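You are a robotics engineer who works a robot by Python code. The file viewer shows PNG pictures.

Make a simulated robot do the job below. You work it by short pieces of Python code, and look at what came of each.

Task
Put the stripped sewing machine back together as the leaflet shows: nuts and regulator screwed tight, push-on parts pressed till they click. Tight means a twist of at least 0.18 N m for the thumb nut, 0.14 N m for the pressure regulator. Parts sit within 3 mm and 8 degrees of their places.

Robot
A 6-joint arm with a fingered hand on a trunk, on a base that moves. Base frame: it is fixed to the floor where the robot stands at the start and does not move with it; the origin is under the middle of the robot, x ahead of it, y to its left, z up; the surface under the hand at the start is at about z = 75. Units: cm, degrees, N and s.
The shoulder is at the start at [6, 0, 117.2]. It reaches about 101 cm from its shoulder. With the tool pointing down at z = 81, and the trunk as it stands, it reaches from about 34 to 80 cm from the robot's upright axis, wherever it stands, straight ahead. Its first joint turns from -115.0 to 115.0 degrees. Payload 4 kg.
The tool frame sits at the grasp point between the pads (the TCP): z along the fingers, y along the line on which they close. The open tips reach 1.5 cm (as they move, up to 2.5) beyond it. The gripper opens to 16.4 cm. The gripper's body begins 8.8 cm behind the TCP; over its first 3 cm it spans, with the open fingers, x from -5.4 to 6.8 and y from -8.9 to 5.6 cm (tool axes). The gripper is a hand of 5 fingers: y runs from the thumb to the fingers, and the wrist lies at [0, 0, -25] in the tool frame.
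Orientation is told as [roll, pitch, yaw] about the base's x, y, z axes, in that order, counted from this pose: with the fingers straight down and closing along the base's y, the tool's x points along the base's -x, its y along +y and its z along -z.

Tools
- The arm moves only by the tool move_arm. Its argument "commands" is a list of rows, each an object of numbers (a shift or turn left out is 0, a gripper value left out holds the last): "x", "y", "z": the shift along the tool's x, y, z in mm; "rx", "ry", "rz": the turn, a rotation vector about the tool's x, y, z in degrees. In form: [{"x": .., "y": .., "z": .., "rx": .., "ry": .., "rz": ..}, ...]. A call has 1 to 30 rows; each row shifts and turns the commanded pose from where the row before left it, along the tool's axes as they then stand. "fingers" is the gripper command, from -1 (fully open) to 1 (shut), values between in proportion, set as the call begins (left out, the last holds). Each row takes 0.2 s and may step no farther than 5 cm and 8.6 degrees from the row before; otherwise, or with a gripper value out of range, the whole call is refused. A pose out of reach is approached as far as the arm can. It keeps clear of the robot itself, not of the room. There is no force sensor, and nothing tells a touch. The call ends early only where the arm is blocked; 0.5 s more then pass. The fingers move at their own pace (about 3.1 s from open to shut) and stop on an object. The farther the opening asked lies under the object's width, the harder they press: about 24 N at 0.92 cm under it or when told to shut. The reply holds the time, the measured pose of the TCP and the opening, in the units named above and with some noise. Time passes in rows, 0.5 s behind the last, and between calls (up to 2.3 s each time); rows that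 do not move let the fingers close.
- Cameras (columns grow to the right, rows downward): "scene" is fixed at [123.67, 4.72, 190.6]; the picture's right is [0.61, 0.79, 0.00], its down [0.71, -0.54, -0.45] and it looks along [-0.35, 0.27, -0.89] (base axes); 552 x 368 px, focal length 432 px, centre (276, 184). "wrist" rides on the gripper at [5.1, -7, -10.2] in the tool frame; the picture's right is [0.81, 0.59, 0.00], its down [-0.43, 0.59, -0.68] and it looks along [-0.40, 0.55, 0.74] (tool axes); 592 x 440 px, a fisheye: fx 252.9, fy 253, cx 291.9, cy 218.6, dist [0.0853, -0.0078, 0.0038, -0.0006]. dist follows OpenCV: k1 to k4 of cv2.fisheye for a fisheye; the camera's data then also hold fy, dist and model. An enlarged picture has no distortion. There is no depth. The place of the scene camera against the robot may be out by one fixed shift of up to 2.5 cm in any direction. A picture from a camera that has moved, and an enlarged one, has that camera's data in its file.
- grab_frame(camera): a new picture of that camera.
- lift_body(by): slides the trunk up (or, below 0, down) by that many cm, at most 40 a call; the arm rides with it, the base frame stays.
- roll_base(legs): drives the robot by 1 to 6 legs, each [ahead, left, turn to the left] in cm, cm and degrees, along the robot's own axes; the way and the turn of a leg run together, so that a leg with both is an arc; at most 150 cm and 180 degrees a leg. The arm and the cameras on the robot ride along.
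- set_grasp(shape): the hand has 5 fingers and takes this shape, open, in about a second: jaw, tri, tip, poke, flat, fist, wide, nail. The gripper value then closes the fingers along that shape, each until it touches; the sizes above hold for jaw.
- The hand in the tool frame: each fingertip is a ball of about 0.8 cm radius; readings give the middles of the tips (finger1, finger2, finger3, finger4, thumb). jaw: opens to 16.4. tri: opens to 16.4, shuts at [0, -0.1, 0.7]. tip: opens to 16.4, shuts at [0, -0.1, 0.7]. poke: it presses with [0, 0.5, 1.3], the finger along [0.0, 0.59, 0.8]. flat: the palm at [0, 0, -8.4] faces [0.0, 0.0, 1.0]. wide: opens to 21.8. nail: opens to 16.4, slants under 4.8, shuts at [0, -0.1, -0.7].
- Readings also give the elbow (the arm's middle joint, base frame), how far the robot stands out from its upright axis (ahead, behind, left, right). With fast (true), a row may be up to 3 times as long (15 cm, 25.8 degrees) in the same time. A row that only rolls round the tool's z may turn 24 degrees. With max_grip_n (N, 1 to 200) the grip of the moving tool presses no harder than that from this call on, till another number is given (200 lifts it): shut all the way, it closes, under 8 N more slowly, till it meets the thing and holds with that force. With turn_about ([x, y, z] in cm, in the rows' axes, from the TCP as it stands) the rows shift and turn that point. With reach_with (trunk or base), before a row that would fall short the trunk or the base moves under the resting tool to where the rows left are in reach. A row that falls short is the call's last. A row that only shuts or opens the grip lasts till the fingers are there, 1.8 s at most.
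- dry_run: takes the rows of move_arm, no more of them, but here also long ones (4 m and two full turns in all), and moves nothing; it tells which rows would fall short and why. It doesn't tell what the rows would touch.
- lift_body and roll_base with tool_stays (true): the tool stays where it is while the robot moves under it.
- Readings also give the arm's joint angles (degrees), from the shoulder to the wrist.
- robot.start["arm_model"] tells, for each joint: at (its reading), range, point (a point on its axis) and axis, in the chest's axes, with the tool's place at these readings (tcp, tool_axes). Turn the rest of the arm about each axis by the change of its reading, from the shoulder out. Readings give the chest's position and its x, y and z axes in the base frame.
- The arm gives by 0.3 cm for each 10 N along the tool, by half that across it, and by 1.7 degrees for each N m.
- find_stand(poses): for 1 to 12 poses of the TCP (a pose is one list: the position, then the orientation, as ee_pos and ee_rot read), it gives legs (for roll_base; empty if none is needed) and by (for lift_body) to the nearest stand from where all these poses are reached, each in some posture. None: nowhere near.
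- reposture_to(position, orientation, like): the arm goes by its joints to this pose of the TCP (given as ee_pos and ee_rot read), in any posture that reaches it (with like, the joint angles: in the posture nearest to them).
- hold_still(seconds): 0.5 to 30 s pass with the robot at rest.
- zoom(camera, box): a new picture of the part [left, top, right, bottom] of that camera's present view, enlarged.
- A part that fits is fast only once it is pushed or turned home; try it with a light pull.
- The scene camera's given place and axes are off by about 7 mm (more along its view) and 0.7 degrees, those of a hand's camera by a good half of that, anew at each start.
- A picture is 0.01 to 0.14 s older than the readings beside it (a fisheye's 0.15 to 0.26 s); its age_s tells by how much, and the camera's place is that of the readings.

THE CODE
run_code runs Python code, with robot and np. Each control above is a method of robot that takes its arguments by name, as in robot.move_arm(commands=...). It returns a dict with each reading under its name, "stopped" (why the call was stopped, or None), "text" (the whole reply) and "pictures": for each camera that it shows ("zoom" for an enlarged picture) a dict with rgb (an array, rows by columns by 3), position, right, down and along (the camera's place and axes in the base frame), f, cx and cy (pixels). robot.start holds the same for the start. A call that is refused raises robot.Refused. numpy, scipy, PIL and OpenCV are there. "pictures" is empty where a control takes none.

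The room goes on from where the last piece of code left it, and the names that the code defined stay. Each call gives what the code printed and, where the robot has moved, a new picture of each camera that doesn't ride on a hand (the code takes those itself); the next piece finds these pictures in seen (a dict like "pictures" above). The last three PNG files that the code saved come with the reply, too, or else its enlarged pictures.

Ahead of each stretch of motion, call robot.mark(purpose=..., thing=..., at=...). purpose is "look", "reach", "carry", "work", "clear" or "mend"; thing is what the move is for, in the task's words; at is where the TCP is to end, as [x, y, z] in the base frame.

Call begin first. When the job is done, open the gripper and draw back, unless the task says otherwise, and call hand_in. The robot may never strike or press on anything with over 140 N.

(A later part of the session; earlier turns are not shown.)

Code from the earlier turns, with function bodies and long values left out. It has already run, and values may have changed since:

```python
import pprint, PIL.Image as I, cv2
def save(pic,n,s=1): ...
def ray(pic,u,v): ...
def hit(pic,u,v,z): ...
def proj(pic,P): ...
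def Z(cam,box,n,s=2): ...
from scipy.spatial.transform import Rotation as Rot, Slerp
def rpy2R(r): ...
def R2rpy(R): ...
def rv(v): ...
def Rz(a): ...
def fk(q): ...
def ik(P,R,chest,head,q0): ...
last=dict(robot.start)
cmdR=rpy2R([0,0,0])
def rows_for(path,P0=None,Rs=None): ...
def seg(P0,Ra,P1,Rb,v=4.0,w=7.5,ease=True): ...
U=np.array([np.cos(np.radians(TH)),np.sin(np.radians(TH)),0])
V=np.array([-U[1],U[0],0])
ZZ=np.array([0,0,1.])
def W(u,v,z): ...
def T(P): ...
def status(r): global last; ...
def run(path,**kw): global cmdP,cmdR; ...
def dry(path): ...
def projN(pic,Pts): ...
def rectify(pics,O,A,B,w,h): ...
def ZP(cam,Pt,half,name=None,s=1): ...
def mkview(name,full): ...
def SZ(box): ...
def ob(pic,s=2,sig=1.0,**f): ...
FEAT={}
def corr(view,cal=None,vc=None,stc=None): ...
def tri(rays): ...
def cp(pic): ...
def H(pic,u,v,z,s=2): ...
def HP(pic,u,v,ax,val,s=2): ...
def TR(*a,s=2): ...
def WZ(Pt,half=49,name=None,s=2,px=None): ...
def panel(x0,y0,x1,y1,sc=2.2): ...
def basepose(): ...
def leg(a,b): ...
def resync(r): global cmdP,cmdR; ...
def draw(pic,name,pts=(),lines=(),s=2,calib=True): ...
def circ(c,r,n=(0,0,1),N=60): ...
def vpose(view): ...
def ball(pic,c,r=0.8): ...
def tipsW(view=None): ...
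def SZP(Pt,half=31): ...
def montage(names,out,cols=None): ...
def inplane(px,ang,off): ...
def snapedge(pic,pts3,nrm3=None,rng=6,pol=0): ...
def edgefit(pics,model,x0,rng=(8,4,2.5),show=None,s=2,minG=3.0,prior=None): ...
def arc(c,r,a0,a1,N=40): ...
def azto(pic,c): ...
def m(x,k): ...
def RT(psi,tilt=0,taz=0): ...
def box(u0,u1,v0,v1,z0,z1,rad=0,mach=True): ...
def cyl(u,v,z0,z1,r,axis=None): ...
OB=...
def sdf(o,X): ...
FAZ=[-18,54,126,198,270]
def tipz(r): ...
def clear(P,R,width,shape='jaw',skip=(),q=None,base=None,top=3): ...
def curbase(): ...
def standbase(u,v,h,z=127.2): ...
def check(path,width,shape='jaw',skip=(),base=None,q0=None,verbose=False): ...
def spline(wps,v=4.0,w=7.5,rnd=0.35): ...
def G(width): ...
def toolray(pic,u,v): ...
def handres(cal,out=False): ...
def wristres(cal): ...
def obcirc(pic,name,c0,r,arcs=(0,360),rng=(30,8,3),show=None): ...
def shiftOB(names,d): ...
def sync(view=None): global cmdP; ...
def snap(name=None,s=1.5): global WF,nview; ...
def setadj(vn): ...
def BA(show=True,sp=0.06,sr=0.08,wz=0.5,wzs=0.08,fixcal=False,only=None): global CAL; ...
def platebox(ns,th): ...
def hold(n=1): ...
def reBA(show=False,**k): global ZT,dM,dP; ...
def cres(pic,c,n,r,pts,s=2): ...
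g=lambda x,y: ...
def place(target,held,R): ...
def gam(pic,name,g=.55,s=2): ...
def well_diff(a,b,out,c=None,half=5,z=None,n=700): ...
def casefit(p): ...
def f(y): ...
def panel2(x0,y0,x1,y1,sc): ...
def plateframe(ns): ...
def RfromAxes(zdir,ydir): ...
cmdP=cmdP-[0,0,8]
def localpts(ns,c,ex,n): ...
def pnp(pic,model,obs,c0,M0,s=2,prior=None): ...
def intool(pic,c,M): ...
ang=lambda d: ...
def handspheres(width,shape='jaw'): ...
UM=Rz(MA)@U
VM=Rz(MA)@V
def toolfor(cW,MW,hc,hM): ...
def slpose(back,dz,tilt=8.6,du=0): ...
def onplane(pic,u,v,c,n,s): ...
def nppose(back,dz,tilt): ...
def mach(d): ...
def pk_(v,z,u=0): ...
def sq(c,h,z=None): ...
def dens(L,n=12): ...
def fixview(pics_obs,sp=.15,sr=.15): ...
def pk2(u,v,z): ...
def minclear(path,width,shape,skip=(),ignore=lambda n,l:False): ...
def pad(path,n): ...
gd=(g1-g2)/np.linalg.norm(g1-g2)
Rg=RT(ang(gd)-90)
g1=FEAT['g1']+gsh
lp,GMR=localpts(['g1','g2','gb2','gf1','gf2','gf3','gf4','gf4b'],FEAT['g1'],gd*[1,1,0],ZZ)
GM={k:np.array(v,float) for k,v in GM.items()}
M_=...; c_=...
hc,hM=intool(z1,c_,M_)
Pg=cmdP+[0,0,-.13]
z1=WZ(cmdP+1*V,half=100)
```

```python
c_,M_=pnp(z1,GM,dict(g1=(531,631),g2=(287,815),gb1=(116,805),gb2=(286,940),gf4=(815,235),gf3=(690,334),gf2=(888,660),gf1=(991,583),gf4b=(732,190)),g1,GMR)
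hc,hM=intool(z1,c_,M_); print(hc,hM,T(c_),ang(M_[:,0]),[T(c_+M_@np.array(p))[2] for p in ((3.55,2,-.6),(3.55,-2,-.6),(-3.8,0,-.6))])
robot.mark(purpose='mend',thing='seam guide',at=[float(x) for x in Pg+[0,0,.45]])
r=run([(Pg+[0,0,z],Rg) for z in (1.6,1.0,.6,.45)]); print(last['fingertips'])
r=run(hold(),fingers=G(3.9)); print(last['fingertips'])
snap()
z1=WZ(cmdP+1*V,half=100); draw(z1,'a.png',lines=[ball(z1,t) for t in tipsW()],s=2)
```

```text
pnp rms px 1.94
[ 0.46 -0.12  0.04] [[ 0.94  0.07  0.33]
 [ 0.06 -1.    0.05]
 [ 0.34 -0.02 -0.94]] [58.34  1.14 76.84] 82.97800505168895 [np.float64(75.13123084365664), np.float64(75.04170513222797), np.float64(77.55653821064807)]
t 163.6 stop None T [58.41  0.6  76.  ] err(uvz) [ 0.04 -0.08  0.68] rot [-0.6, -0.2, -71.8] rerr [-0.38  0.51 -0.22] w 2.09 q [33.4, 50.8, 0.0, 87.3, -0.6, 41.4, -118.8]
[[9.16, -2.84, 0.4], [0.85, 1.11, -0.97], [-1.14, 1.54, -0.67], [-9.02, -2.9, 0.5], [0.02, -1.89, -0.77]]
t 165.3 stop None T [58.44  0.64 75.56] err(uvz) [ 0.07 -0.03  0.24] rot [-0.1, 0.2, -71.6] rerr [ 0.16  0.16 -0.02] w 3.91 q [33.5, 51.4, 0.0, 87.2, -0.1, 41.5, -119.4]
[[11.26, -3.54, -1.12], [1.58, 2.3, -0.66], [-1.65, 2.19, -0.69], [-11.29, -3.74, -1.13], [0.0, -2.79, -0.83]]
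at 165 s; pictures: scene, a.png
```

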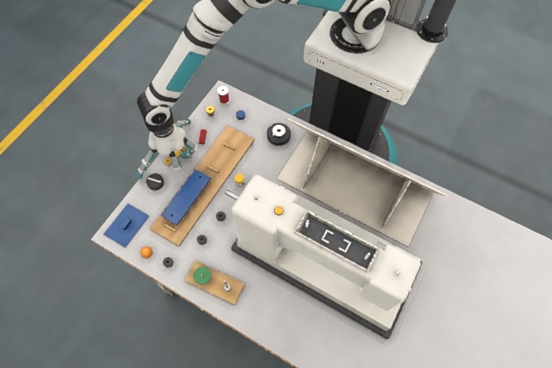

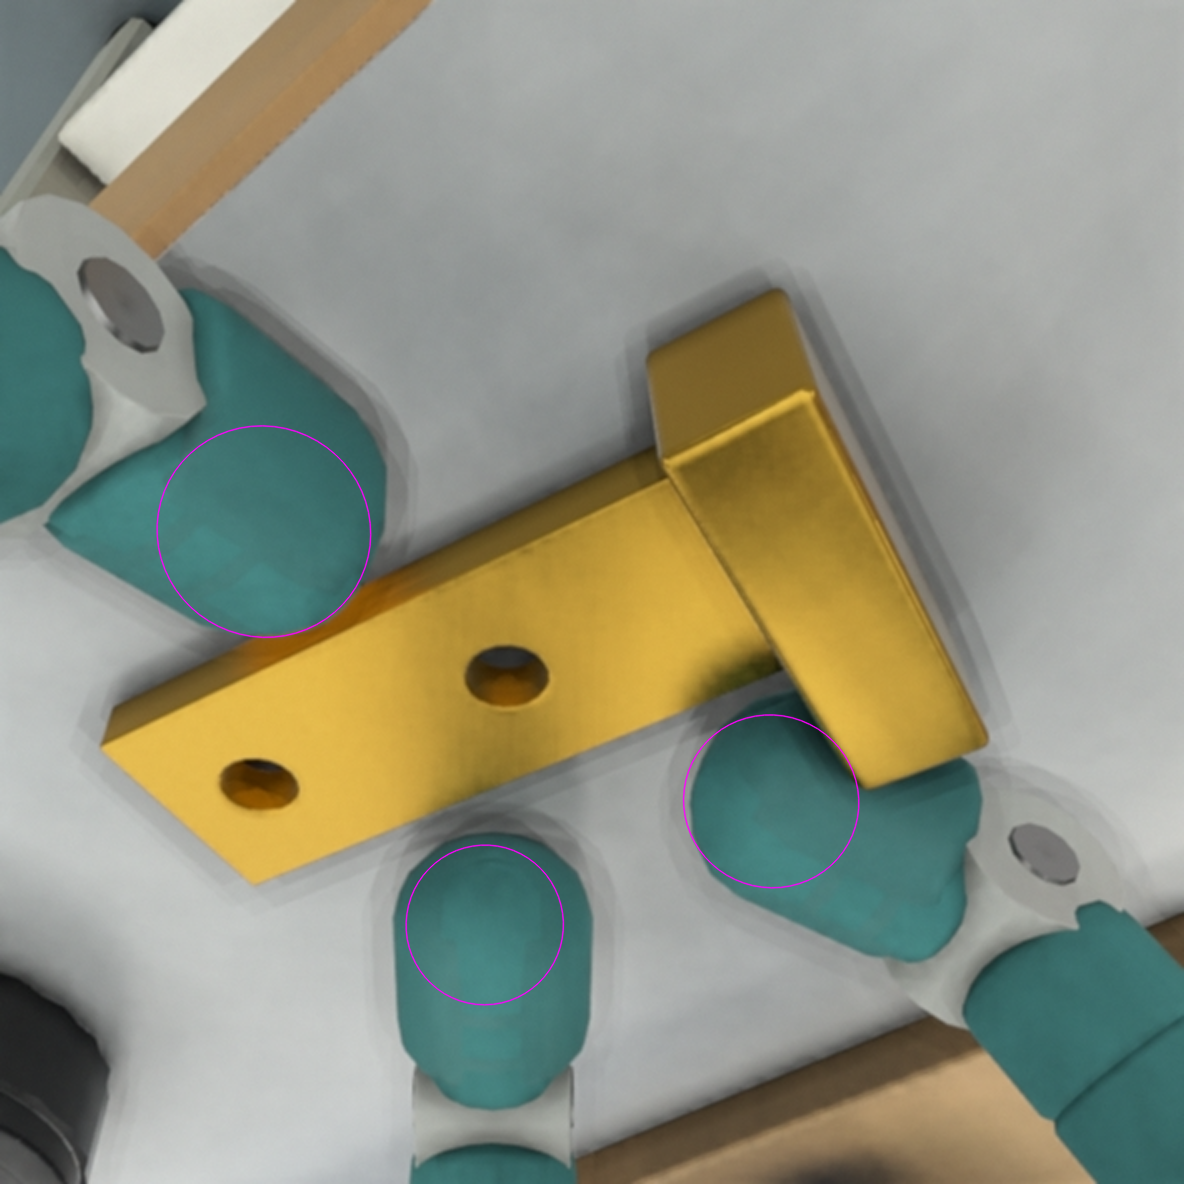

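```python
c_,M_=pnp(z1,GM,dict(g1=(507,676),g2=(259,784),gb1=(101,747),gb2=(254,885),gf4=(810,386),gf3=(661,464),gf2=(866,792),gf1=(992,743),gf4b=(783,285)),g1,GMR)
hc,hM=intool(z1,c_,M_); print(hc,hM,T(c_),ang(M_[:,0]),[T(c_+M_@np.array(p))[2] for p in ((3.55,2,-.6),(3.55,-2,-.6),(-3.8,0,-.6))])
print(T(vpose(WF['view'])[0]),T(cmdP))
save(WF,'a.png',1.5)
p=SZP(W(58.4,0.5,77),30); save(p,'b.png',2)
```

```text
pnp rms px 2.26
[ 0.29 -0.04 -0.19] [[ 1.   0.1 -0. ]
 [ 0.1 -1.   0. ]
 [-0.  -0.  -1. ]] [58.36  0.88 75.7 ] 81.29138784531135 [np.float64(75.12556691191871), np.float64(75.10684642820023), np.float64(75.08334552395853)]
[58.38  0.59 75.51] [58.37  0.67 75.32]
at 165 s; pictures: a.png, b.png
```

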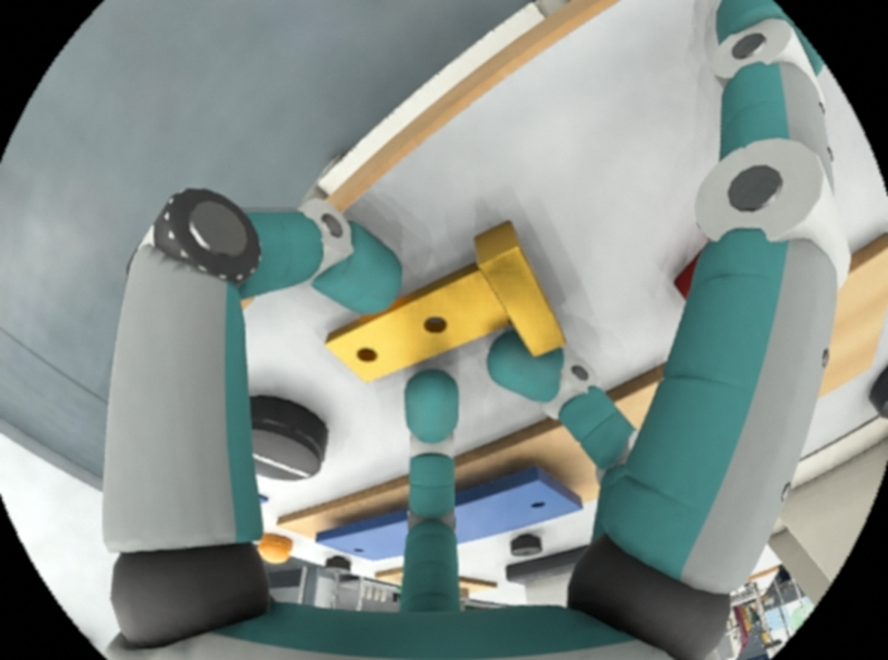

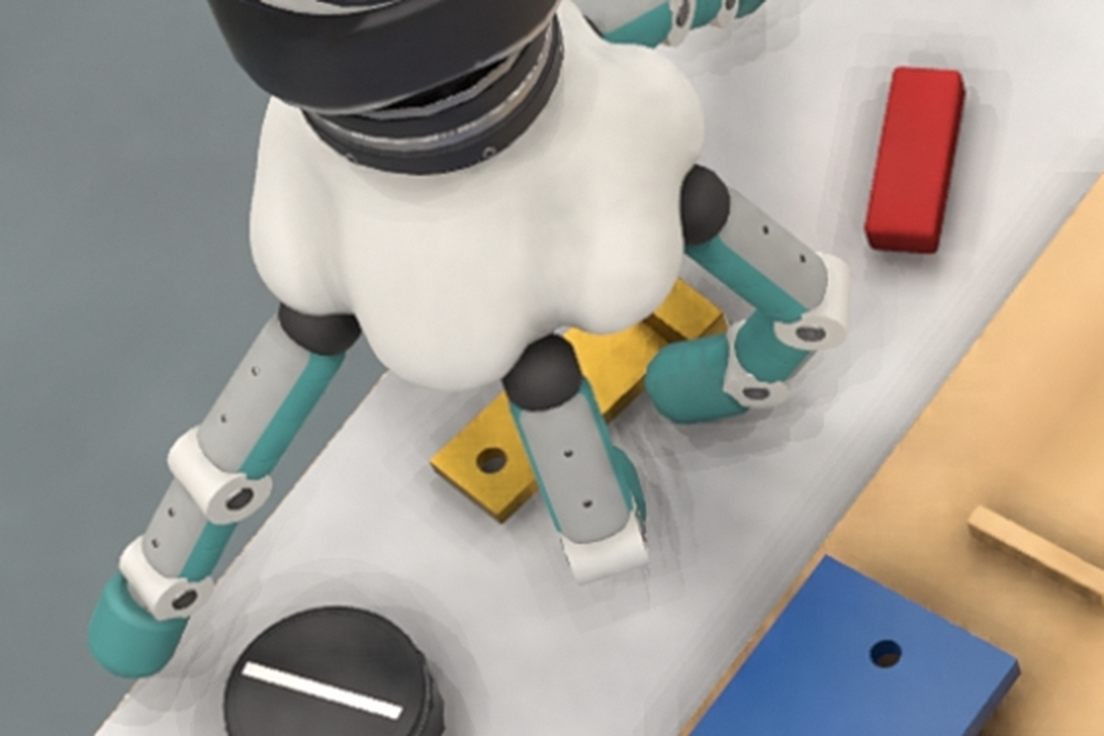

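```python
def relmove(hc,hM,hc2,hM2):
    """commanded pose that turns the measured in-tool pose (hc,hM) into (hc2,hM2)"""
    cW=cmdP+cmdR@hc; MW=cmdR@hM; return toolfor(cW,MW,np.array(hc2,float),hM2)
yaw=np.degrees(np.arctan2(hM[1,0],hM[0,0])); Fl=np.diag([1.,-1,-1]); hMf=Rz(yaw)@Fl
A=relmove(hc,hMf,[.3,-.45,-.19],Rz(2)@Fl); B=relmove(hc,hMf,[-.1,-.75,-.19],Fl); Cc=relmove(hc,hMf,[-1.3,-.72,-.19],Fl)
path=spline([A,B,Cc],v=.45,w=2)
print(len(path),T(Cc[0]))
robot.mark(purpose='mend',thing='seam guide',at=[float(x) for x in Cc[0]+[0,0,-.3]])
r=run(path,fingers=G(4.7),max_grip_n=200); print(last['fingertips'])
snap()
z1=WZ(cmdP,half=100); draw(z1,'a.png',lines=[ball(z1,t) for t in tipsW()],s=2)
```

```text
7 [59.25  2.15 75.32]
t 167.1 stop None T [59.39  2.28 75.45] err(uvz) [0.14 0.13 0.13] rot [0.1, 0.3, -77.2] rerr [ 0.31 -0.03 -0.14] w 4.78 q [33.6, 49.4, 0.0, 91.1, -0.2, 39.6, -113.9]
[[11.26, -3.54, -1.12], [1.77, 2.64, -0.82], [-1.93, 2.5, -0.7], [-11.23, -3.73, -1.07], [0.03, -3.19, -0.83]]
at 167 s; pictures: scene, a.png
```

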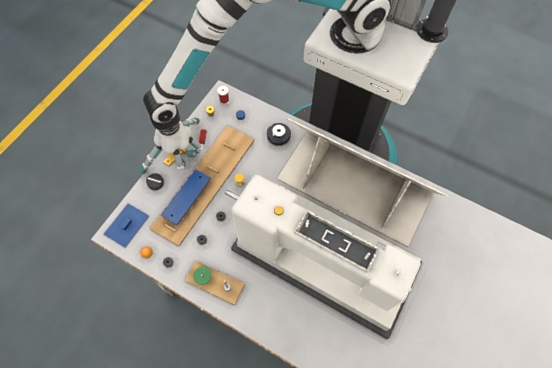

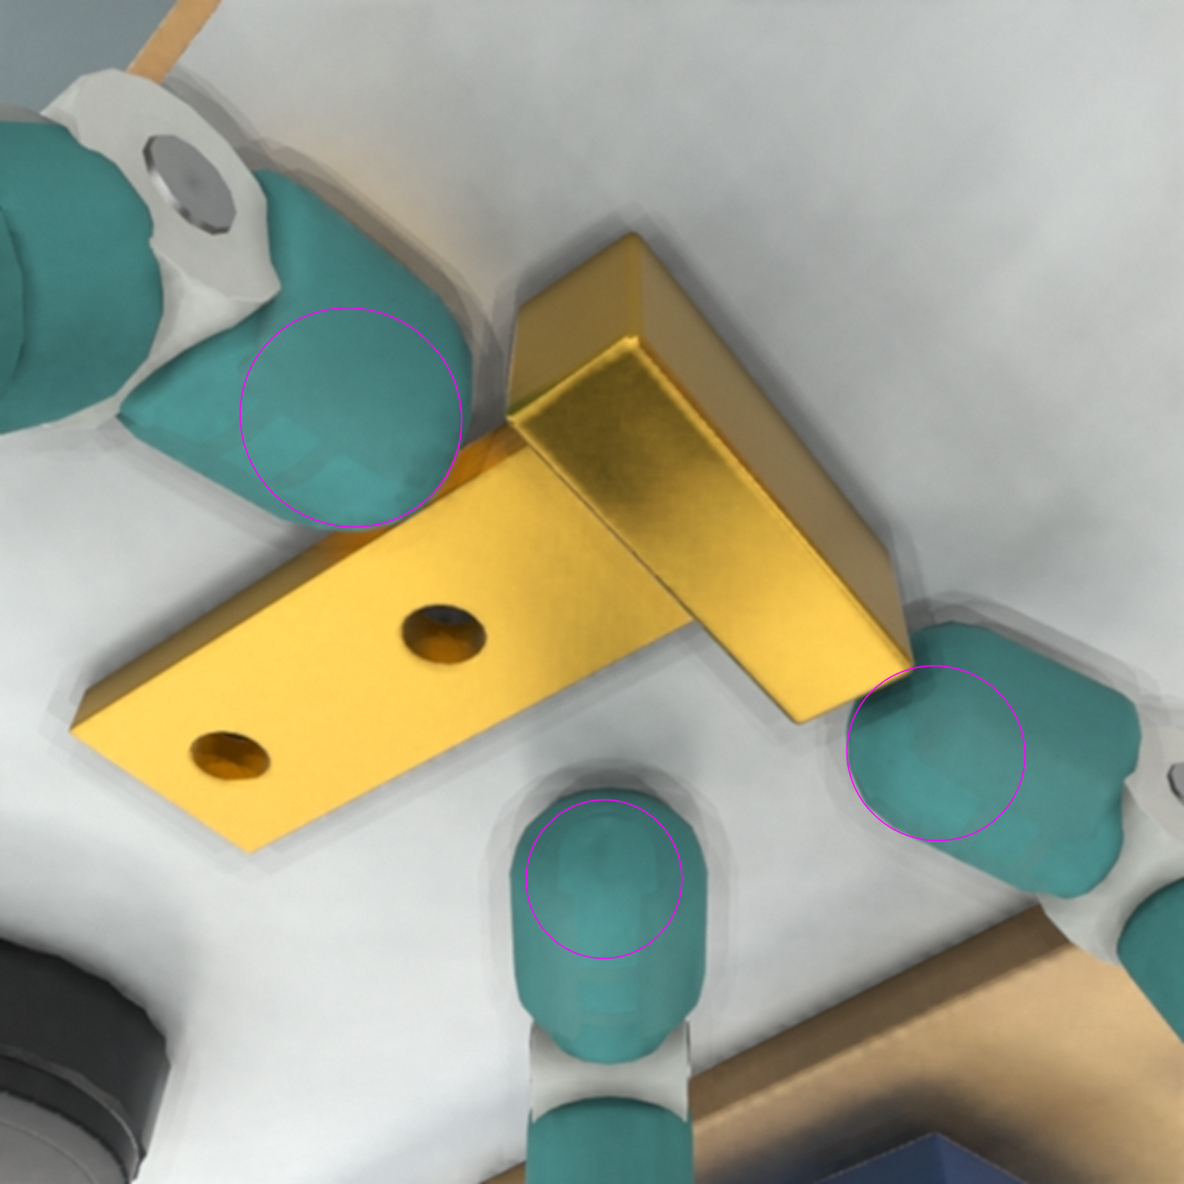

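```python
Pg=cmdP+[0,0,-.32]; Rg=cmdR.copy()
r=run([(Pg+[0,0,.1],Rg),(Pg,Rg)])
r=run(hold(),fingers=G(.7),max_grip_n=18); print(last['fingertips'])
robot.mark(purpose='carry',thing='seam guide',at=[float(x) for x in W(118.9,1.2,81.5)])
r=run([(Pg+[0,0,z],Rg) for z in (0,.2,.8,1.5,2)]); print(last['fingertips'])
snap()
z1=WZ(cmdP,half=100); draw(z1,'a.png',lines=[ball(z1,t) for t in tipsW()],s=2)
```

```text
t 167.7 stop None T [59.23  2.1  75.07] err(uvz) [-0.02 -0.04  0.07] rot [0.1, 0.5, -77.0] rerr [0.51 0.01 0.06] w 4.8 q [33.6, 49.9, 0.0, 90.9, -0.1, 39.5, -114.0]
t 168.6 stop None T [59.25  2.13 75.07] err(uvz) [ 0.   -0.02  0.07] rot [0.2, 0.6, -77.0] rerr [ 0.63 -0.06  0.06] w 2.97 q [33.6, 49.9, 0.0, 90.8, -0.2, 39.6, -113.9]
[[11.24, -3.61, -1.1], [1.4, 1.92, -0.79], [-1.0, 1.43, -0.92], [-11.23, -3.73, -1.07], [0.05, -2.4, -0.78]]
t 170.1 stop None T [59.3   2.13 77.03] err(uvz) [ 0.04 -0.02  0.03] rot [0.1, 0.5, -77.0] rerr [0.51 0.01 0.06] w 2.78 q [33.6, 47.6, 0.0, 91.6, -0.2, 41.1, -113.9]
[[9.03, -2.91, 0.54], [1.21, 1.93, -0.72], [-0.89, 1.42, -0.95], [-9.43, -3.01, 0.27], [-0.02, -2.3, -0.73]]
at 170 s; pictures: scene, a.png
```

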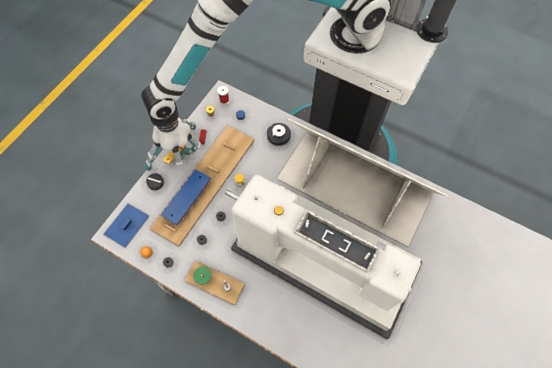

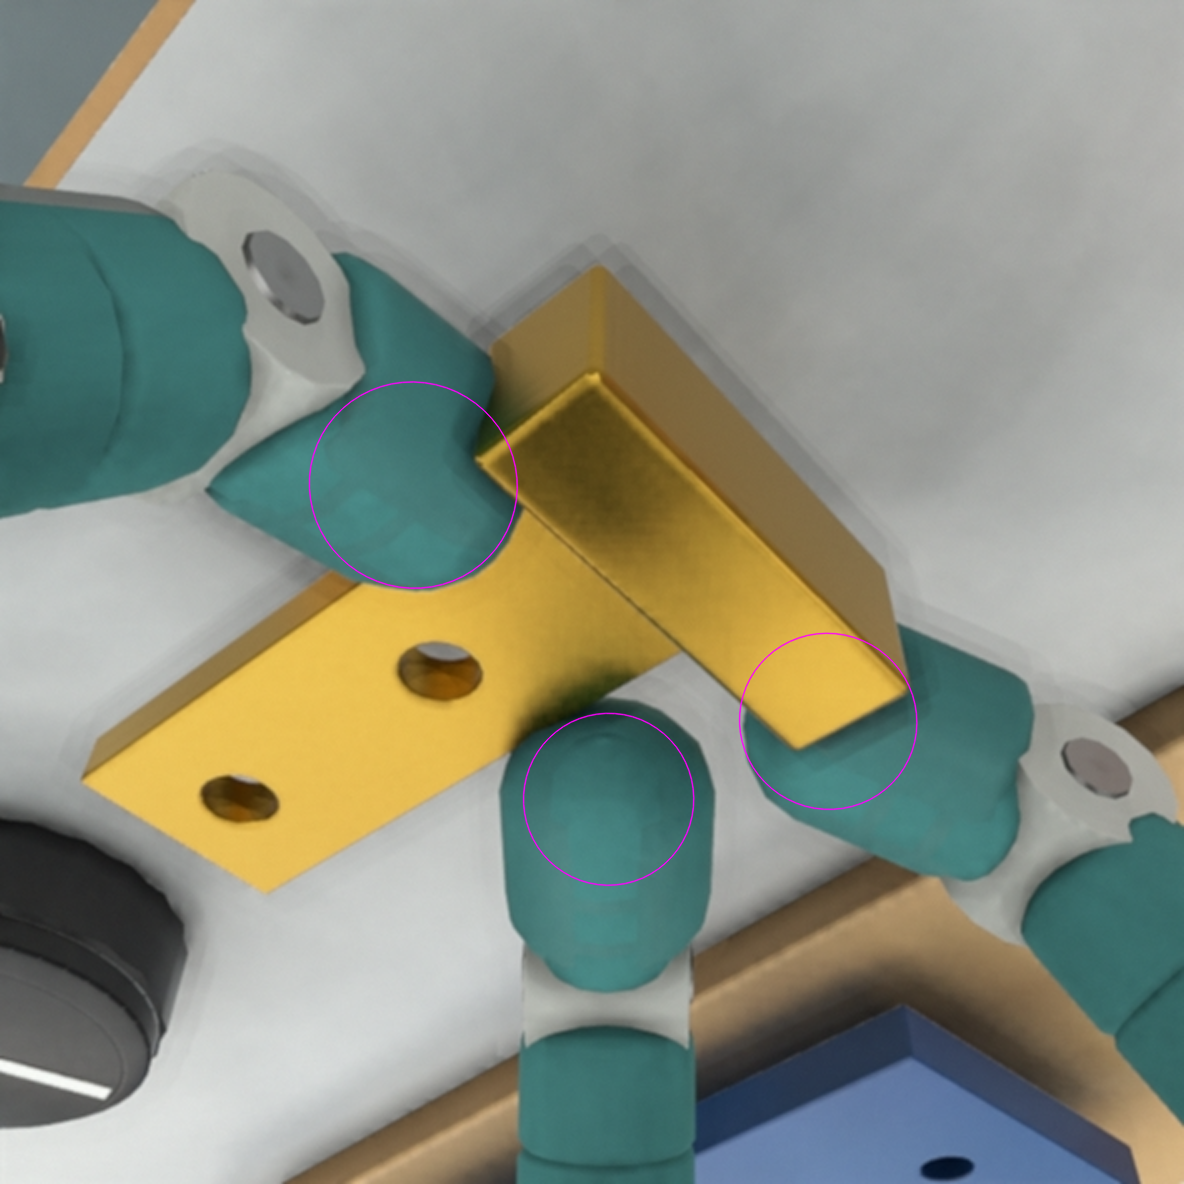

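```python
c_,M_=pnp(z1,GM,dict(g1=(440,671),g2=(239,800),gb1=(81,778),gb2=(268,893),gf4=(597,367),gf3=(473,460),gf2=(798,752),gf1=(911,690),gf4b=(600,262)),g1,GMR)
hc,hM=intool(z1,c_,M_); print(hc,hM,T(c_),ang(M_[:,0]),[T(c_+M_@np.array(p))[2] for p in ((3.55,2,-.6),(3.55,-2,-.6),(-3.8,0,-.6))])
for n in ('p_guide','p_guide2'): OB.pop(n,None)
print(FEAT.get('gpinT'),T(FEAT['gst']),T(FEAT['gpin']),ang(FEAT['gst']-FEAT['gpin']))
_hs3=handspheres
def handspheres(width,shape='jaw'):
    """adds the nail shape and the swung-in idle fingers (suffix +)"""
    if shape in('jaw','tri','poke'): return _hs3(width,shape)
    held=shape.endswith('+'); sh=shape.rstrip('+')
    Sp,lab=_hs3(width,'tri'); k=[i for i,l in enumerate(lab) if l in('palm','flange','wrist','cam') or (sh=='tri' and l in('f2','f3','f5','tip2','tip3','tip5','nail'))]
    S_=[tuple(Sp[i])+(lab[i],) for i in k]; r=width/2+.8
    for i,a in enumerate(FAZ):
        e=np.array([np.cos(np.radians(a)),np.sin(np.radians(a))])
        if i in(0,3): J=[(4.5,-9),(7.4,-4.9),(8.8,-1.9),(9.5,.5)] if held else [(4.5,-9),(7.9,-5.4),(10.2,-2.9),(11.7,-.95)]
        elif sh=='nail': J=[(4.5,-9),(np.interp(r,[1.5,3.2],[5.8,6.4]),-4.1),(r+2.2,-1.2),(r,-.8)]
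        else: continue
        for k_ in range(3):
            for t in np.linspace(0,1,5)[:-1]:
                p=np.array(J[k_])*(1-t)+np.array(J[k_+1])*t; S_.append((*(e*p[0]),p[1],1.05 if k_<2 else .9,'f%d'%(i+1)))
        S_.append((*(e*J[3][0]),J[3][1],.8,'tip%d'%(i+1)))
    return np.array([s[:4] for s in S_]),[s[4] for s in S_]
MG=np.c_[UM,VM,ZZ]
def guide_at(dz,du=0,dv=0): return toolfor(FEAT['gst']*[1,1,0]+[0,0,81.14+.6+dz]+du*UM+dv*VM,MG,hc,hM)
for dz in (0,1,2,3): P_,R_=guide_at(dz); print(dz,T(P_),clear(P_,R_,2.8,'nail+',skip=('gstud','gpin'),top=5))
print(np.degrees(Rot.from_matrix(R_@RT(-90).T).as_rotvec()))
```

```text
pnp rms px 2.1
[-1.38 -0.45 -0.48] [[ 1.   -0.06  0.  ]
 [-0.06 -1.   -0.01]
 [ 0.    0.01 -1.  ]] [58.64  0.78 77.45] 84.94096384458078 [np.float64(76.82817793262164), np.float64(76.8839016478333), np.float64(76.84512357053946)]
None [117.65   1.81  82.83] [114.9    1.81  81.65] -0.057187895647279434
0 [119.01   1.29  81.26] [(-1.2, 'bed', 'tip4'), (0.6, 'head', 'palm'), (1.8, 'arm', 'palm'), (2.2, 'tstud', 'flange'), (2.6, 'tray', 'wrist')]
1 [119.01   1.29  82.26] [(-0.2, 'bed', 'tip4'), (0.6, 'head', 'palm'), (1.3, 'arm', 'palm'), (2.0, 'tstud', 'palm'), (3.0, 'foot', 'f2')]
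2 [119.01   1.29  83.26] [(0.6, 'head', 'f2'), (0.8, 'arm', 'palm'), (0.8, 'bed', 'tip4'), (1.4, 'tstud', 'palm'), (3.0, 'foot', 'f2')]
3 [119.01   1.29  84.26] [(0.3, 'head', 'f2'), (0.5, 'arm', 'palm'), (1.0, 'tstud', 'palm'), (1.8, 'bed', 'tip4'), (3.0, 'foot', 'f2')]
[ 0.74  0.02 -3.07]
at 170 s; pictures: none, as the robot has not moved
```

```python
Pe,Re=guide_at(3.0,-1.2,1.0)
wps=[(W(62,2.5,85),RT(-20)),(W(82,4.6,98.5),RT(-88)),(W(104,4.6,98.5),RT(-92)),(W(115,3.6,94),Re),(Pe,Re)]
path=spline(wps,v=4.2,w=10)
check(path,2.8,'nail+',verbose=True); print(len(path))
for a,b in zip(path,path[1:]):
    d=np.degrees(Rot.from_matrix(a[1].T@b[1]).as_rotvec())
    if np.linalg.norm(d)>8.6: print(np.round(d,2))
```

```text
[59.93  2.23 78.96] [  33.   45.    0.   93.   -0.   42. -111.] 0.0 [(2.1, 'p_red', 'tip1'), (2.2, 'p_dial', 'tip4')]
[61.31  2.41 82.86] [  32.   40.    0.   96.   -0.   45. -104.] 0.0 [(5.2, 'p_dial', 'tip4'), (5.6, 'p_red', 'tip1')]
[63.77  2.68 86.07] [ 30.  34.   0.  99.  -0.  47. -93.] 0.0 [(8.3, 'p_dial', 'tip4'), (8.9, 'p_red', 'tip1')]
[66.66  2.99 88.14] [ 27.  30.   0. 102.  -0.  47. -80.] 0.0 [(10.7, 'p_dial', 'tip4'), (10.9, 'p_cover', 'f3')]
[69.56  3.29 90.1 ] [ 24.  26.   0. 105.  -0.  48. -68.] 0.0 [(12.8, 'p_ten', 'f2'), (12.9, 'p_cover', 'f3')]
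[72.47  3.6  92.06] [ 21.  23.   0. 107.  -0.  50. -55.] 0.0 [(12.0, 'leaf', 'f1'), (12.0, 'shaft', 'f2')]
[75.37  3.9  94.02] [ 18.  19.   0. 109.  -0.  51. -42.] 0.0 [(8.4, 'leaf', 'f1'), (10.1, 'shaft', 'f2')]
[78.31  4.21 95.98] [ 15.  16.   0. 111.  -0.  53. -29.] 0.0 [(5.5, 'leaf', 'f1'), (7.8, 'pillar', 'f2')]
[82.05  4.46 97.63] [ 11.  13.   0. 112.  -0.  55. -16.] 0.0 [(4.7, 'leaf', 'f1'), (4.9, 'pillar', 'f2')]
[86.12  4.58 98.4 ] [  6.  12.   0. 113.  -0.  56.  -7.] 0.0 [(2.4, 'pillar', 'f2'), (3.7, 'leaf', 'f5')]
[90.26  4.6  98.5 ] [  1.  11.   0. 113.  -0.  56.  -1.] 0.0 [(1.8, 'pillar', 'f2'), (2.4, 'leaf', 'f5')]
[94.41  4.6  98.5 ] [ -4.  12.   0. 113.  -0.  56.   5.] 0.0 [(1.7, 'pillar', 'f2'), (2.4, 'leaf', 'f5')]
[98.55  4.6  98.49] [ -9.  12.   0. 112.  -0.  56.  11.] 0.0 [(1.7, 'pillar', 'f2'), (2.5, 'leaf', 'f5')]
[102.69   4.53  98.21] [-14.  14.   0. 110.  -0.  56.  17.] 0.0 [(1.7, 'pillar', 'f3'), (2.5, 'leaf', 'f5')]
[106.73   4.34  97.33] [-18.  17.   0. 108.   0.  56.  21.] 0.0 [(1.9, 'pillar', 'f3'), (2.5, 'leaf', 'f5')]
[110.57   4.    95.81] [-22.  20.   0. 105.   0.  55.  26.] 0.0 [(2.9, 'arm', 'f2'), (2.9, 'leaf', 'f5')]
[114.1    3.6   93.72] [-26.  25.   0. 102.   1.  54.  29.] 0.0 [(2.4, 'arm', 'f2'), (2.5, 'tstud', 'f2')]
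[116.09   3.08  90.19] [-27.  30.   0. 100.   1.  51.  31.] 0.0 [(1.9, 'arm', 'f2'), (1.9, 'tstud', 'f2')]
[117.23   2.55  86.24] [-28.  35.   0.  98.   1.  48.  31.] 0.0 [(1.7, 'tstud', 'palm'), (1.8, 'arm', 'palm')]
[117.8    2.28  84.26] [-28.  37.   0.  97.   1.  46.  32.] 0.0 [(1.5, 'arm', 'palm'), (1.7, 'head', 'f2')]
ikerr 0.00 q end [-28.  37.   0.  97.   1.  46.  32.] j6 [42. 56.] maxstep 13.0 [(1.5, 'arm', 'palm'), (1.7, 'head', 'f2'), (1.7, 'pillar', 'f2'), (1.7, 'tstud', 'palm')]
20
[0.   0.   8.87]
[0.   0.   9.87]
[0.   0.   9.87]
[0.   0.   9.87]
[0.   0.   9.87]
[0.   0.   9.87]
at 170 s; pictures: none, as the robot has not moved
```

```python
path=spline(wps,v=4.2,w=8.2)
robot.mark(purpose='carry',thing='seam guide',at=[float(x) for x in guide_at(1.1)[0]])
r=run(path); print(last['fingertips'])
snap('a.png',1.5)
z1=WZ(cmdP+[0,0,-1],half=100); draw(z1,'b.png',pts=['gst','gpin'],s=2)
```

```text
t 175.6 stop None T [117.81   2.13  84.18] err(uvz) [ 0.01 -0.15 -0.08] rot [-0.8, 0.3, -161.7] rerr [ 0.12 -0.03 -0.23] w 2.73 q [-27.8, 37.0, 0.0, 97.8, 0.9, 45.5, 31.2]
[[8.89, -2.92, 0.5], [1.24, 1.98, -0.68], [-0.89, 1.42, -0.95], [-8.88, -2.93, 0.5], [0.0, -2.39, -0.66]]
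at 176 s; pictures: scene, a.png, b.png
```

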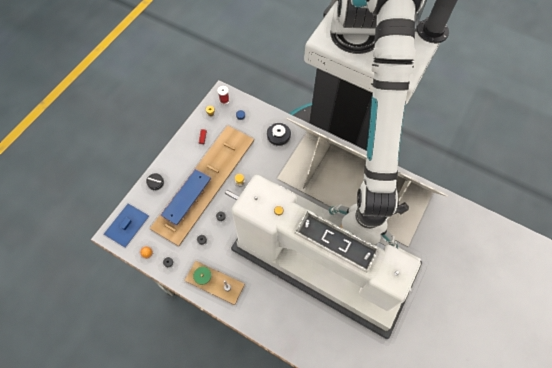

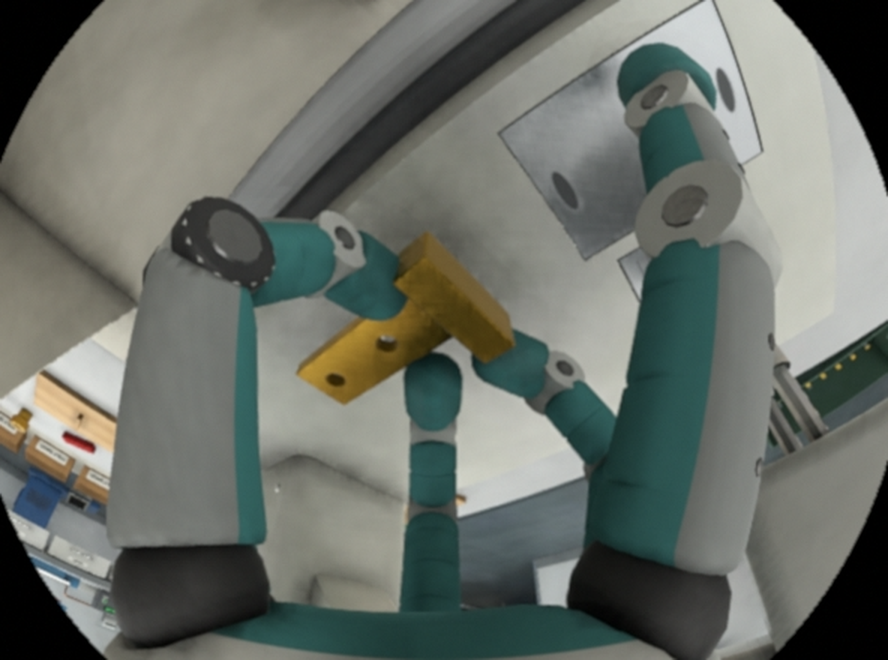

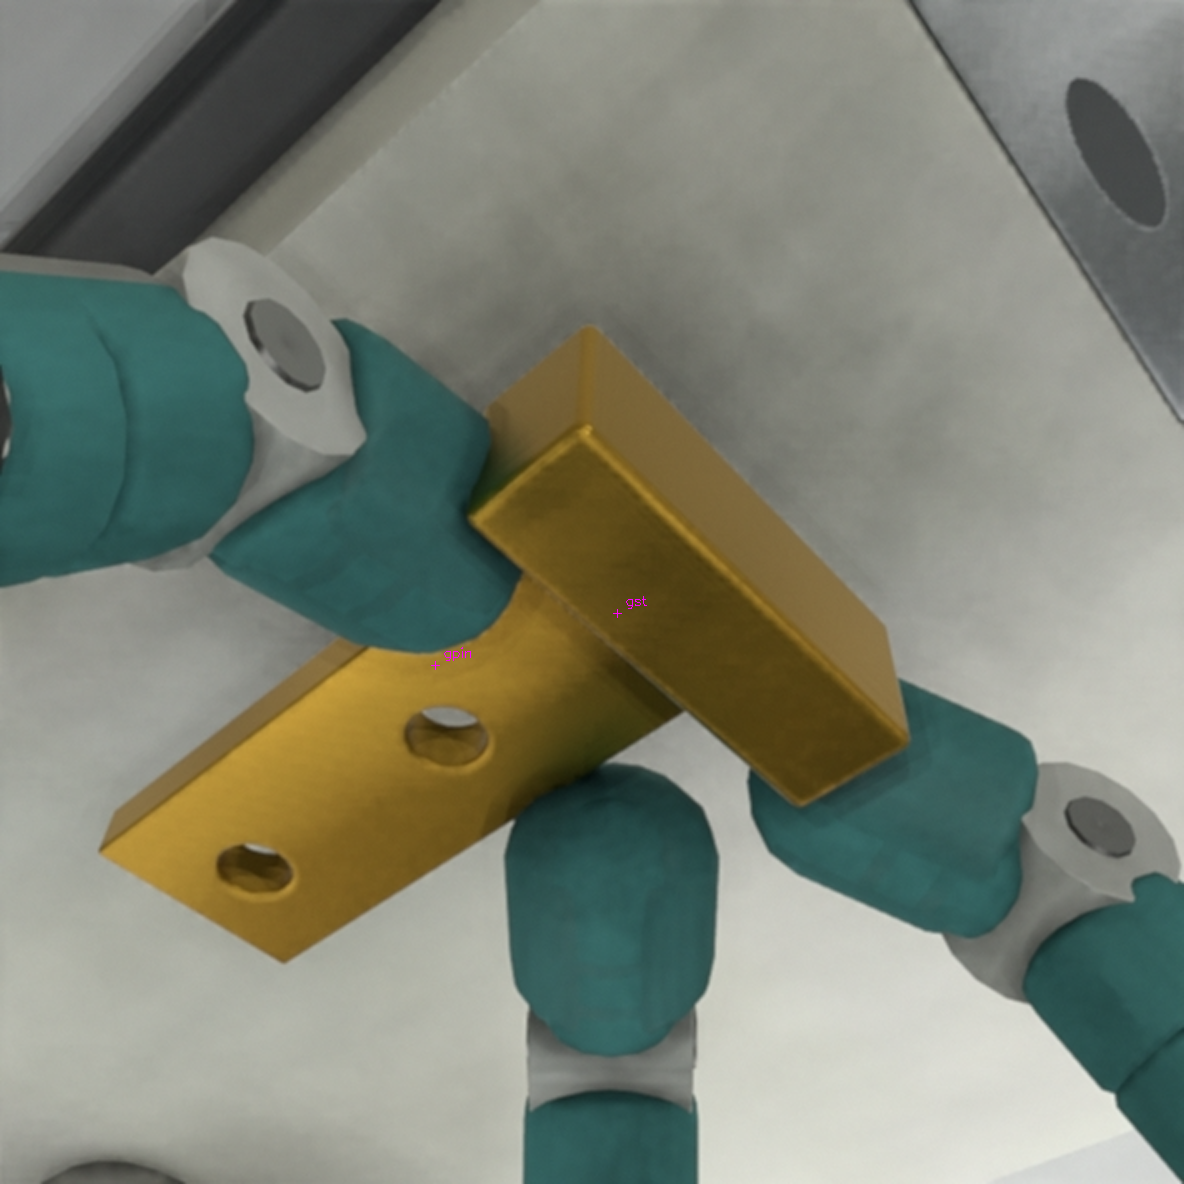

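```python
def lmzoom(names,half=14,out='a.png',cols=None,s=.75):
    zs={}
    for i,n in enumerate(names):
        zs[n]=WZ(FEAT[n],half=half); draw(zs[n],'t%d.png'%i,pts=[n],s=s)
        im=I.open('t%d.png'%i).convert('RGB'); w_=int(592*s); im=im.crop((0,0,w_,w_)); im.save('t%d.png'%i)
    montage(['t%d.png'%i for i in range(len(names))],out,cols); return zs
zs=lmzoom(['wl1','wl2','nr1','wl3'],half=14,cols=2,s=1)
print({k:v['rgb'].shape for k,v in zs.items()})
```

```text
{'wl1': (592, 592, 3), 'wl2': (592, 592, 3), 'nr1': (592, 592, 3), 'wl3': (592, 592, 3)}
at 176 s; pictures: a.png
```

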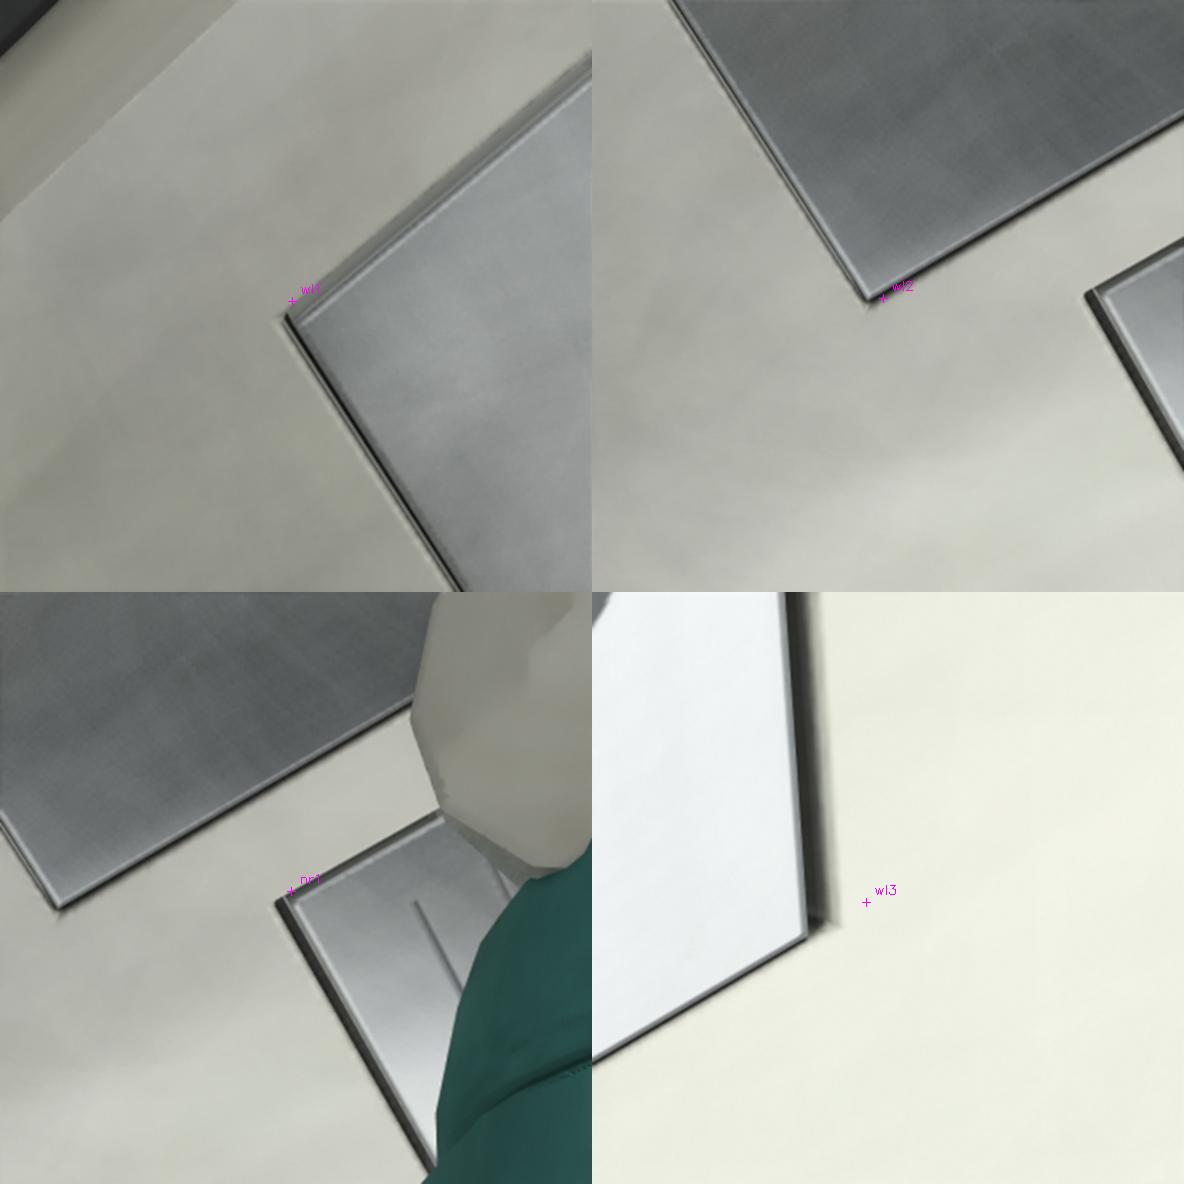

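```python
def lmfix(zs,pts,s=1,add=True):
    po=[]
    for n,(u,v) in pts.items():
        w_=592*s; u%=w_; v%=w_; po.append((zs[n],{n:(u*2/s,v*2/s)}))
        if add: ob(zs[n],s=s,**{n:(u,v)})
    fixview(po)
lmfix(zs,dict(wl1=(277,318),wl2=(867,310),nr1=(271,904),wl3=(840,927)))
c_,M_=pnp(z1,GM,dict(g1=(447,737),g2=(255,869),gb1=(98,851),gb2=(284,964),gf4=(588,422),gf3=(466,519),gf2=(800,808),gf1=(912,743),gf4b=(591,322)),cmdP,MG)
hc,hM=intool(z1,c_,M_); print(hc,hM,T(c_),ang(M_[:,0]))
sync()
Pe,Re=guide_at(2.05)
print(T(Pe),clear(Pe,Re,2.8,'nail+',skip=('gstud','gpin'),top=4))
r=run(spline([guide_at(2.3,-.2,.15),(Pe,Re)],v=.6)); print(last['fingertips'])
snap()
zs=lmzoom(['wl1','wl2','nr1','wl3'],half=14,cols=2,s=1)
z1=WZ(cmdP+[0,0,0]-1.5*U,half=85); draw(z1,'b.png',pts=['gst','gpin'],s=2)
```

```text
fix [ 0.1   0.01 -0.01] [-0.    0.01  0.1 ] res mm [0.08 0.03 0.16 0.11]
pnp rms px 1.97
[-1.37 -0.47 -0.43] [[ 1.   -0.09  0.01]
 [-0.09 -1.   -0.03]
 [ 0.01  0.02 -1.  ]] [116.54   2.73  84.52] 2.062069875884819
sync [ 0.09 -0.09 -0.16]
[118.99   1.24  83.37] [(0.6, 'arm', 'palm'), (0.6, 'head', 'palm'), (0.9, 'bed', 'tip4'), (1.2, 'tstud', 'palm')]
t 176.9 stop None T [118.93   1.32  83.41] err(uvz) [-0.06  0.09  0.04] rot [-1.5, 0.5, -163.0] rerr [-0.03  0.13  0.12] w 2.55 q [-28.0, 39.7, 0.0, 94.4, 2.0, 46.8, 32.0]
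[[8.89, -2.92, 0.5], [1.34, 1.57, -0.82], [-1.05, 1.21, -0.95], [-8.88, -2.93, 0.5], [0.0, -2.42, -0.61]]
at 177 s; pictures: scene, a.png, b.png
```

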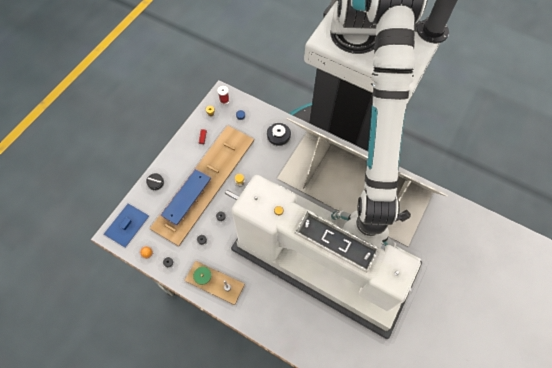

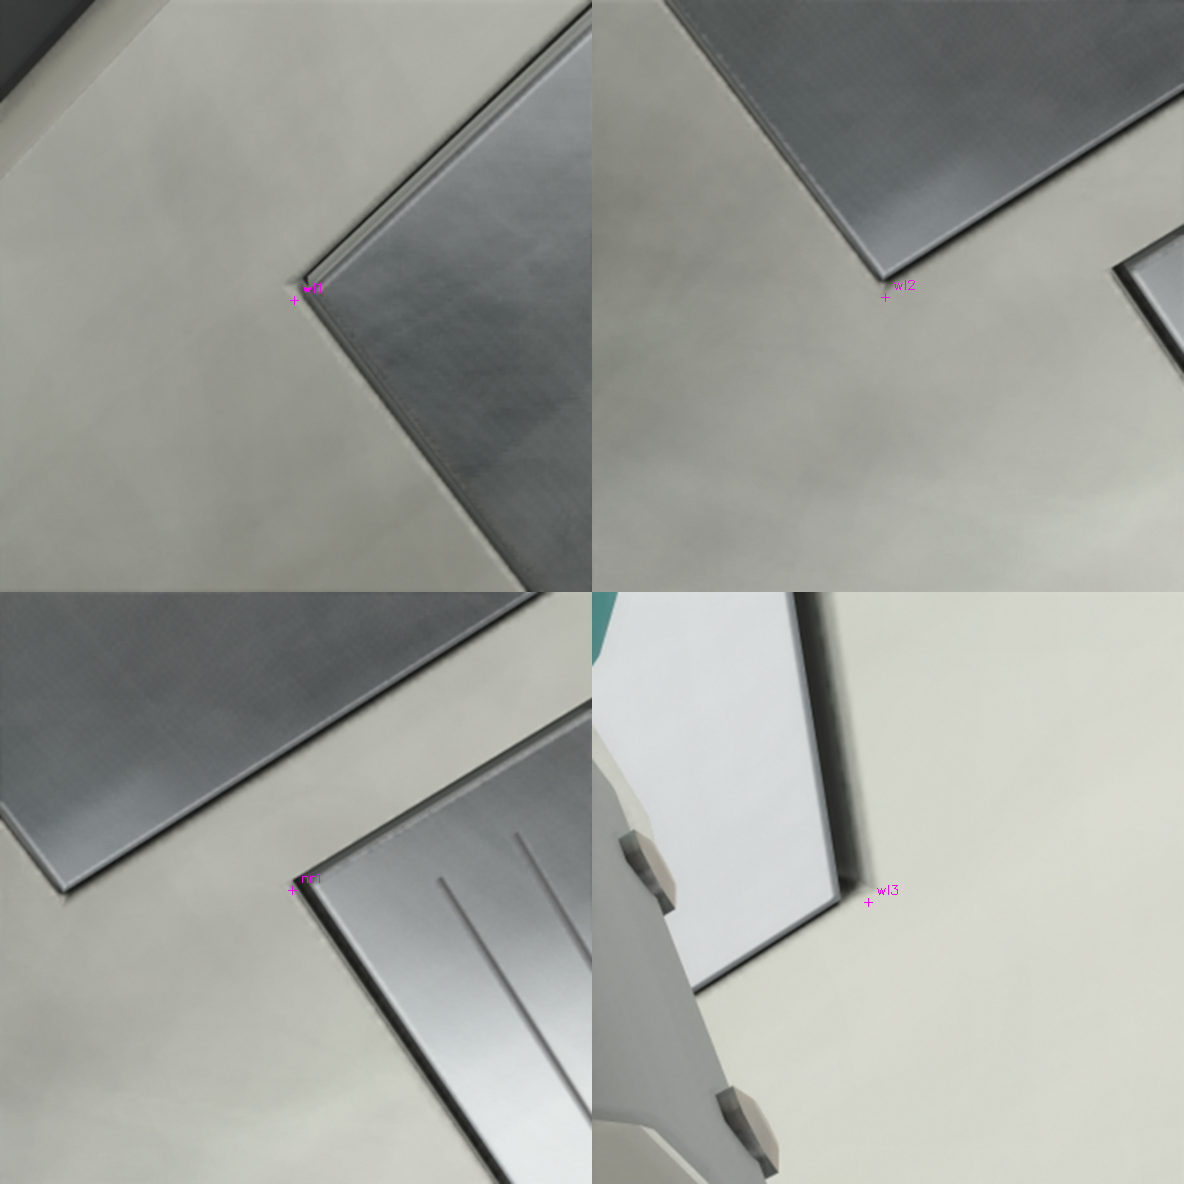

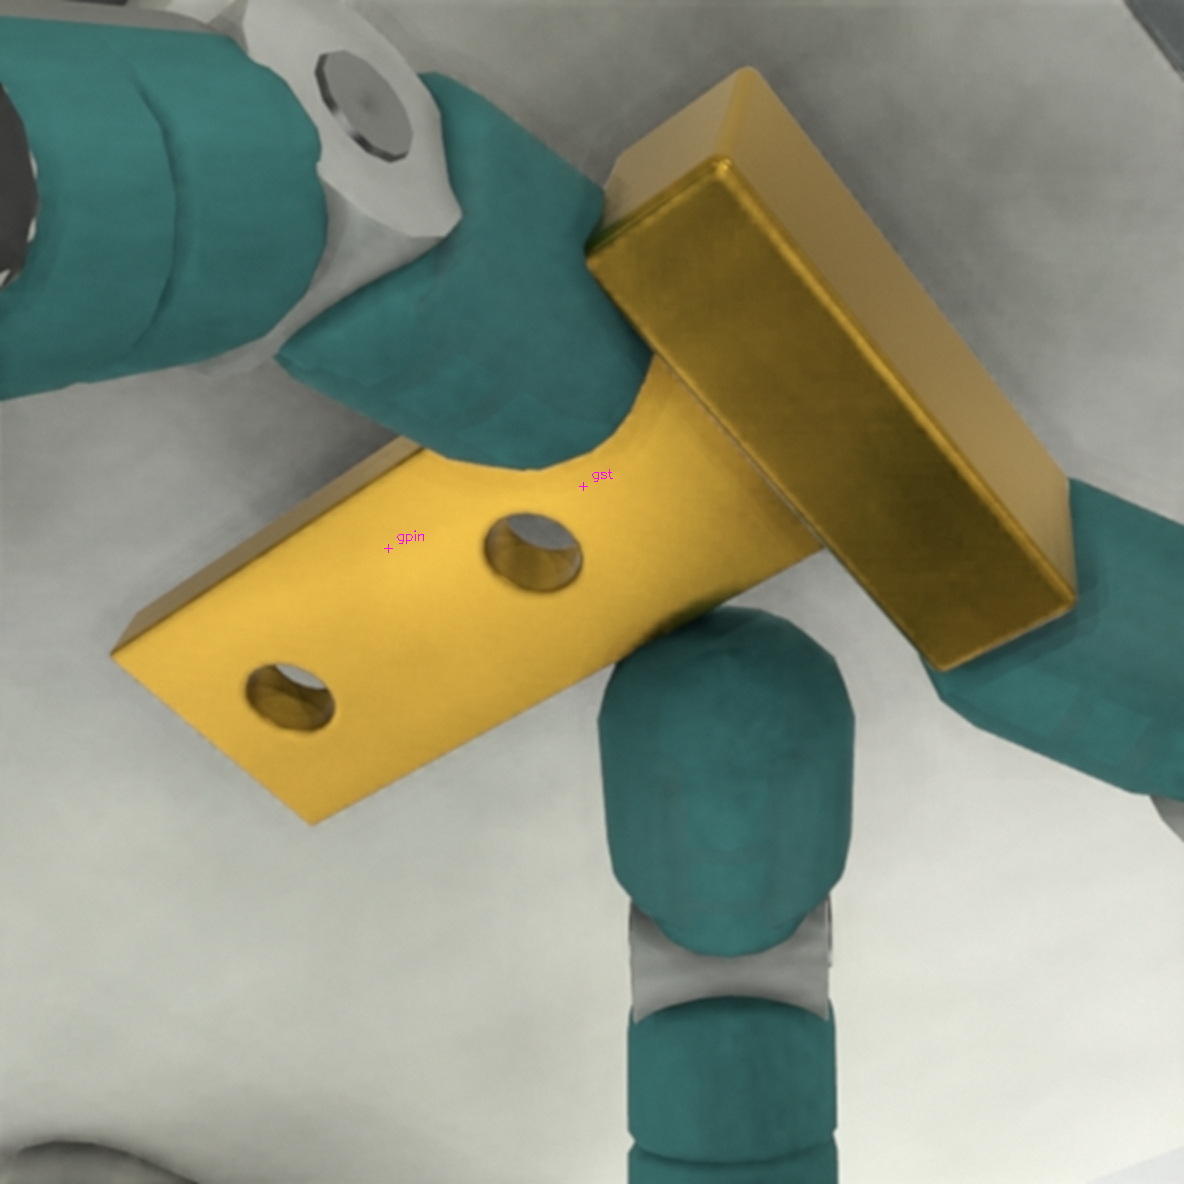

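```python
lmfix(zs,dict(wl1=(287,288),wl2=(886,291),nr1=(286,884),wl3=(876,885)))
c_,M_=pnp(z1,GM,dict(g1=(533,552),g2=(290,697),gb1=(109,655),gb2=(313,826),gf4=(723,151),gf3=(583,259),gf2=(941,674),gf1=(1081,604),gf4b=(752,62)),cmdP,MG)
hc,hM=intool(z1,c_,M_); print(hc,hM,T(c_),ang(M_[:,0]),mach(M_[:,2]))
print('hole bottom vs stud',mach(c_-.6*M_[:,2]-FEAT['gst']))
```

```text
fix [-0.01 -0.07 -0.02] [-0.02  0.   -0.02] res mm [0.03 0.21 0.24 0.06]
pnp rms px 2.44
[-1.47 -0.66 -0.31] [[ 1.   -0.02 -0.  ]
 [-0.02 -0.99 -0.16]
 [ 0.    0.16 -0.99]] [117.49   1.98  83.69] -3.2064090330491535 [0.   0.13 0.99]
hole bottom vs stud [-0.16  0.1   0.26]
at 177 s; pictures: none, as the robot has not moved
```

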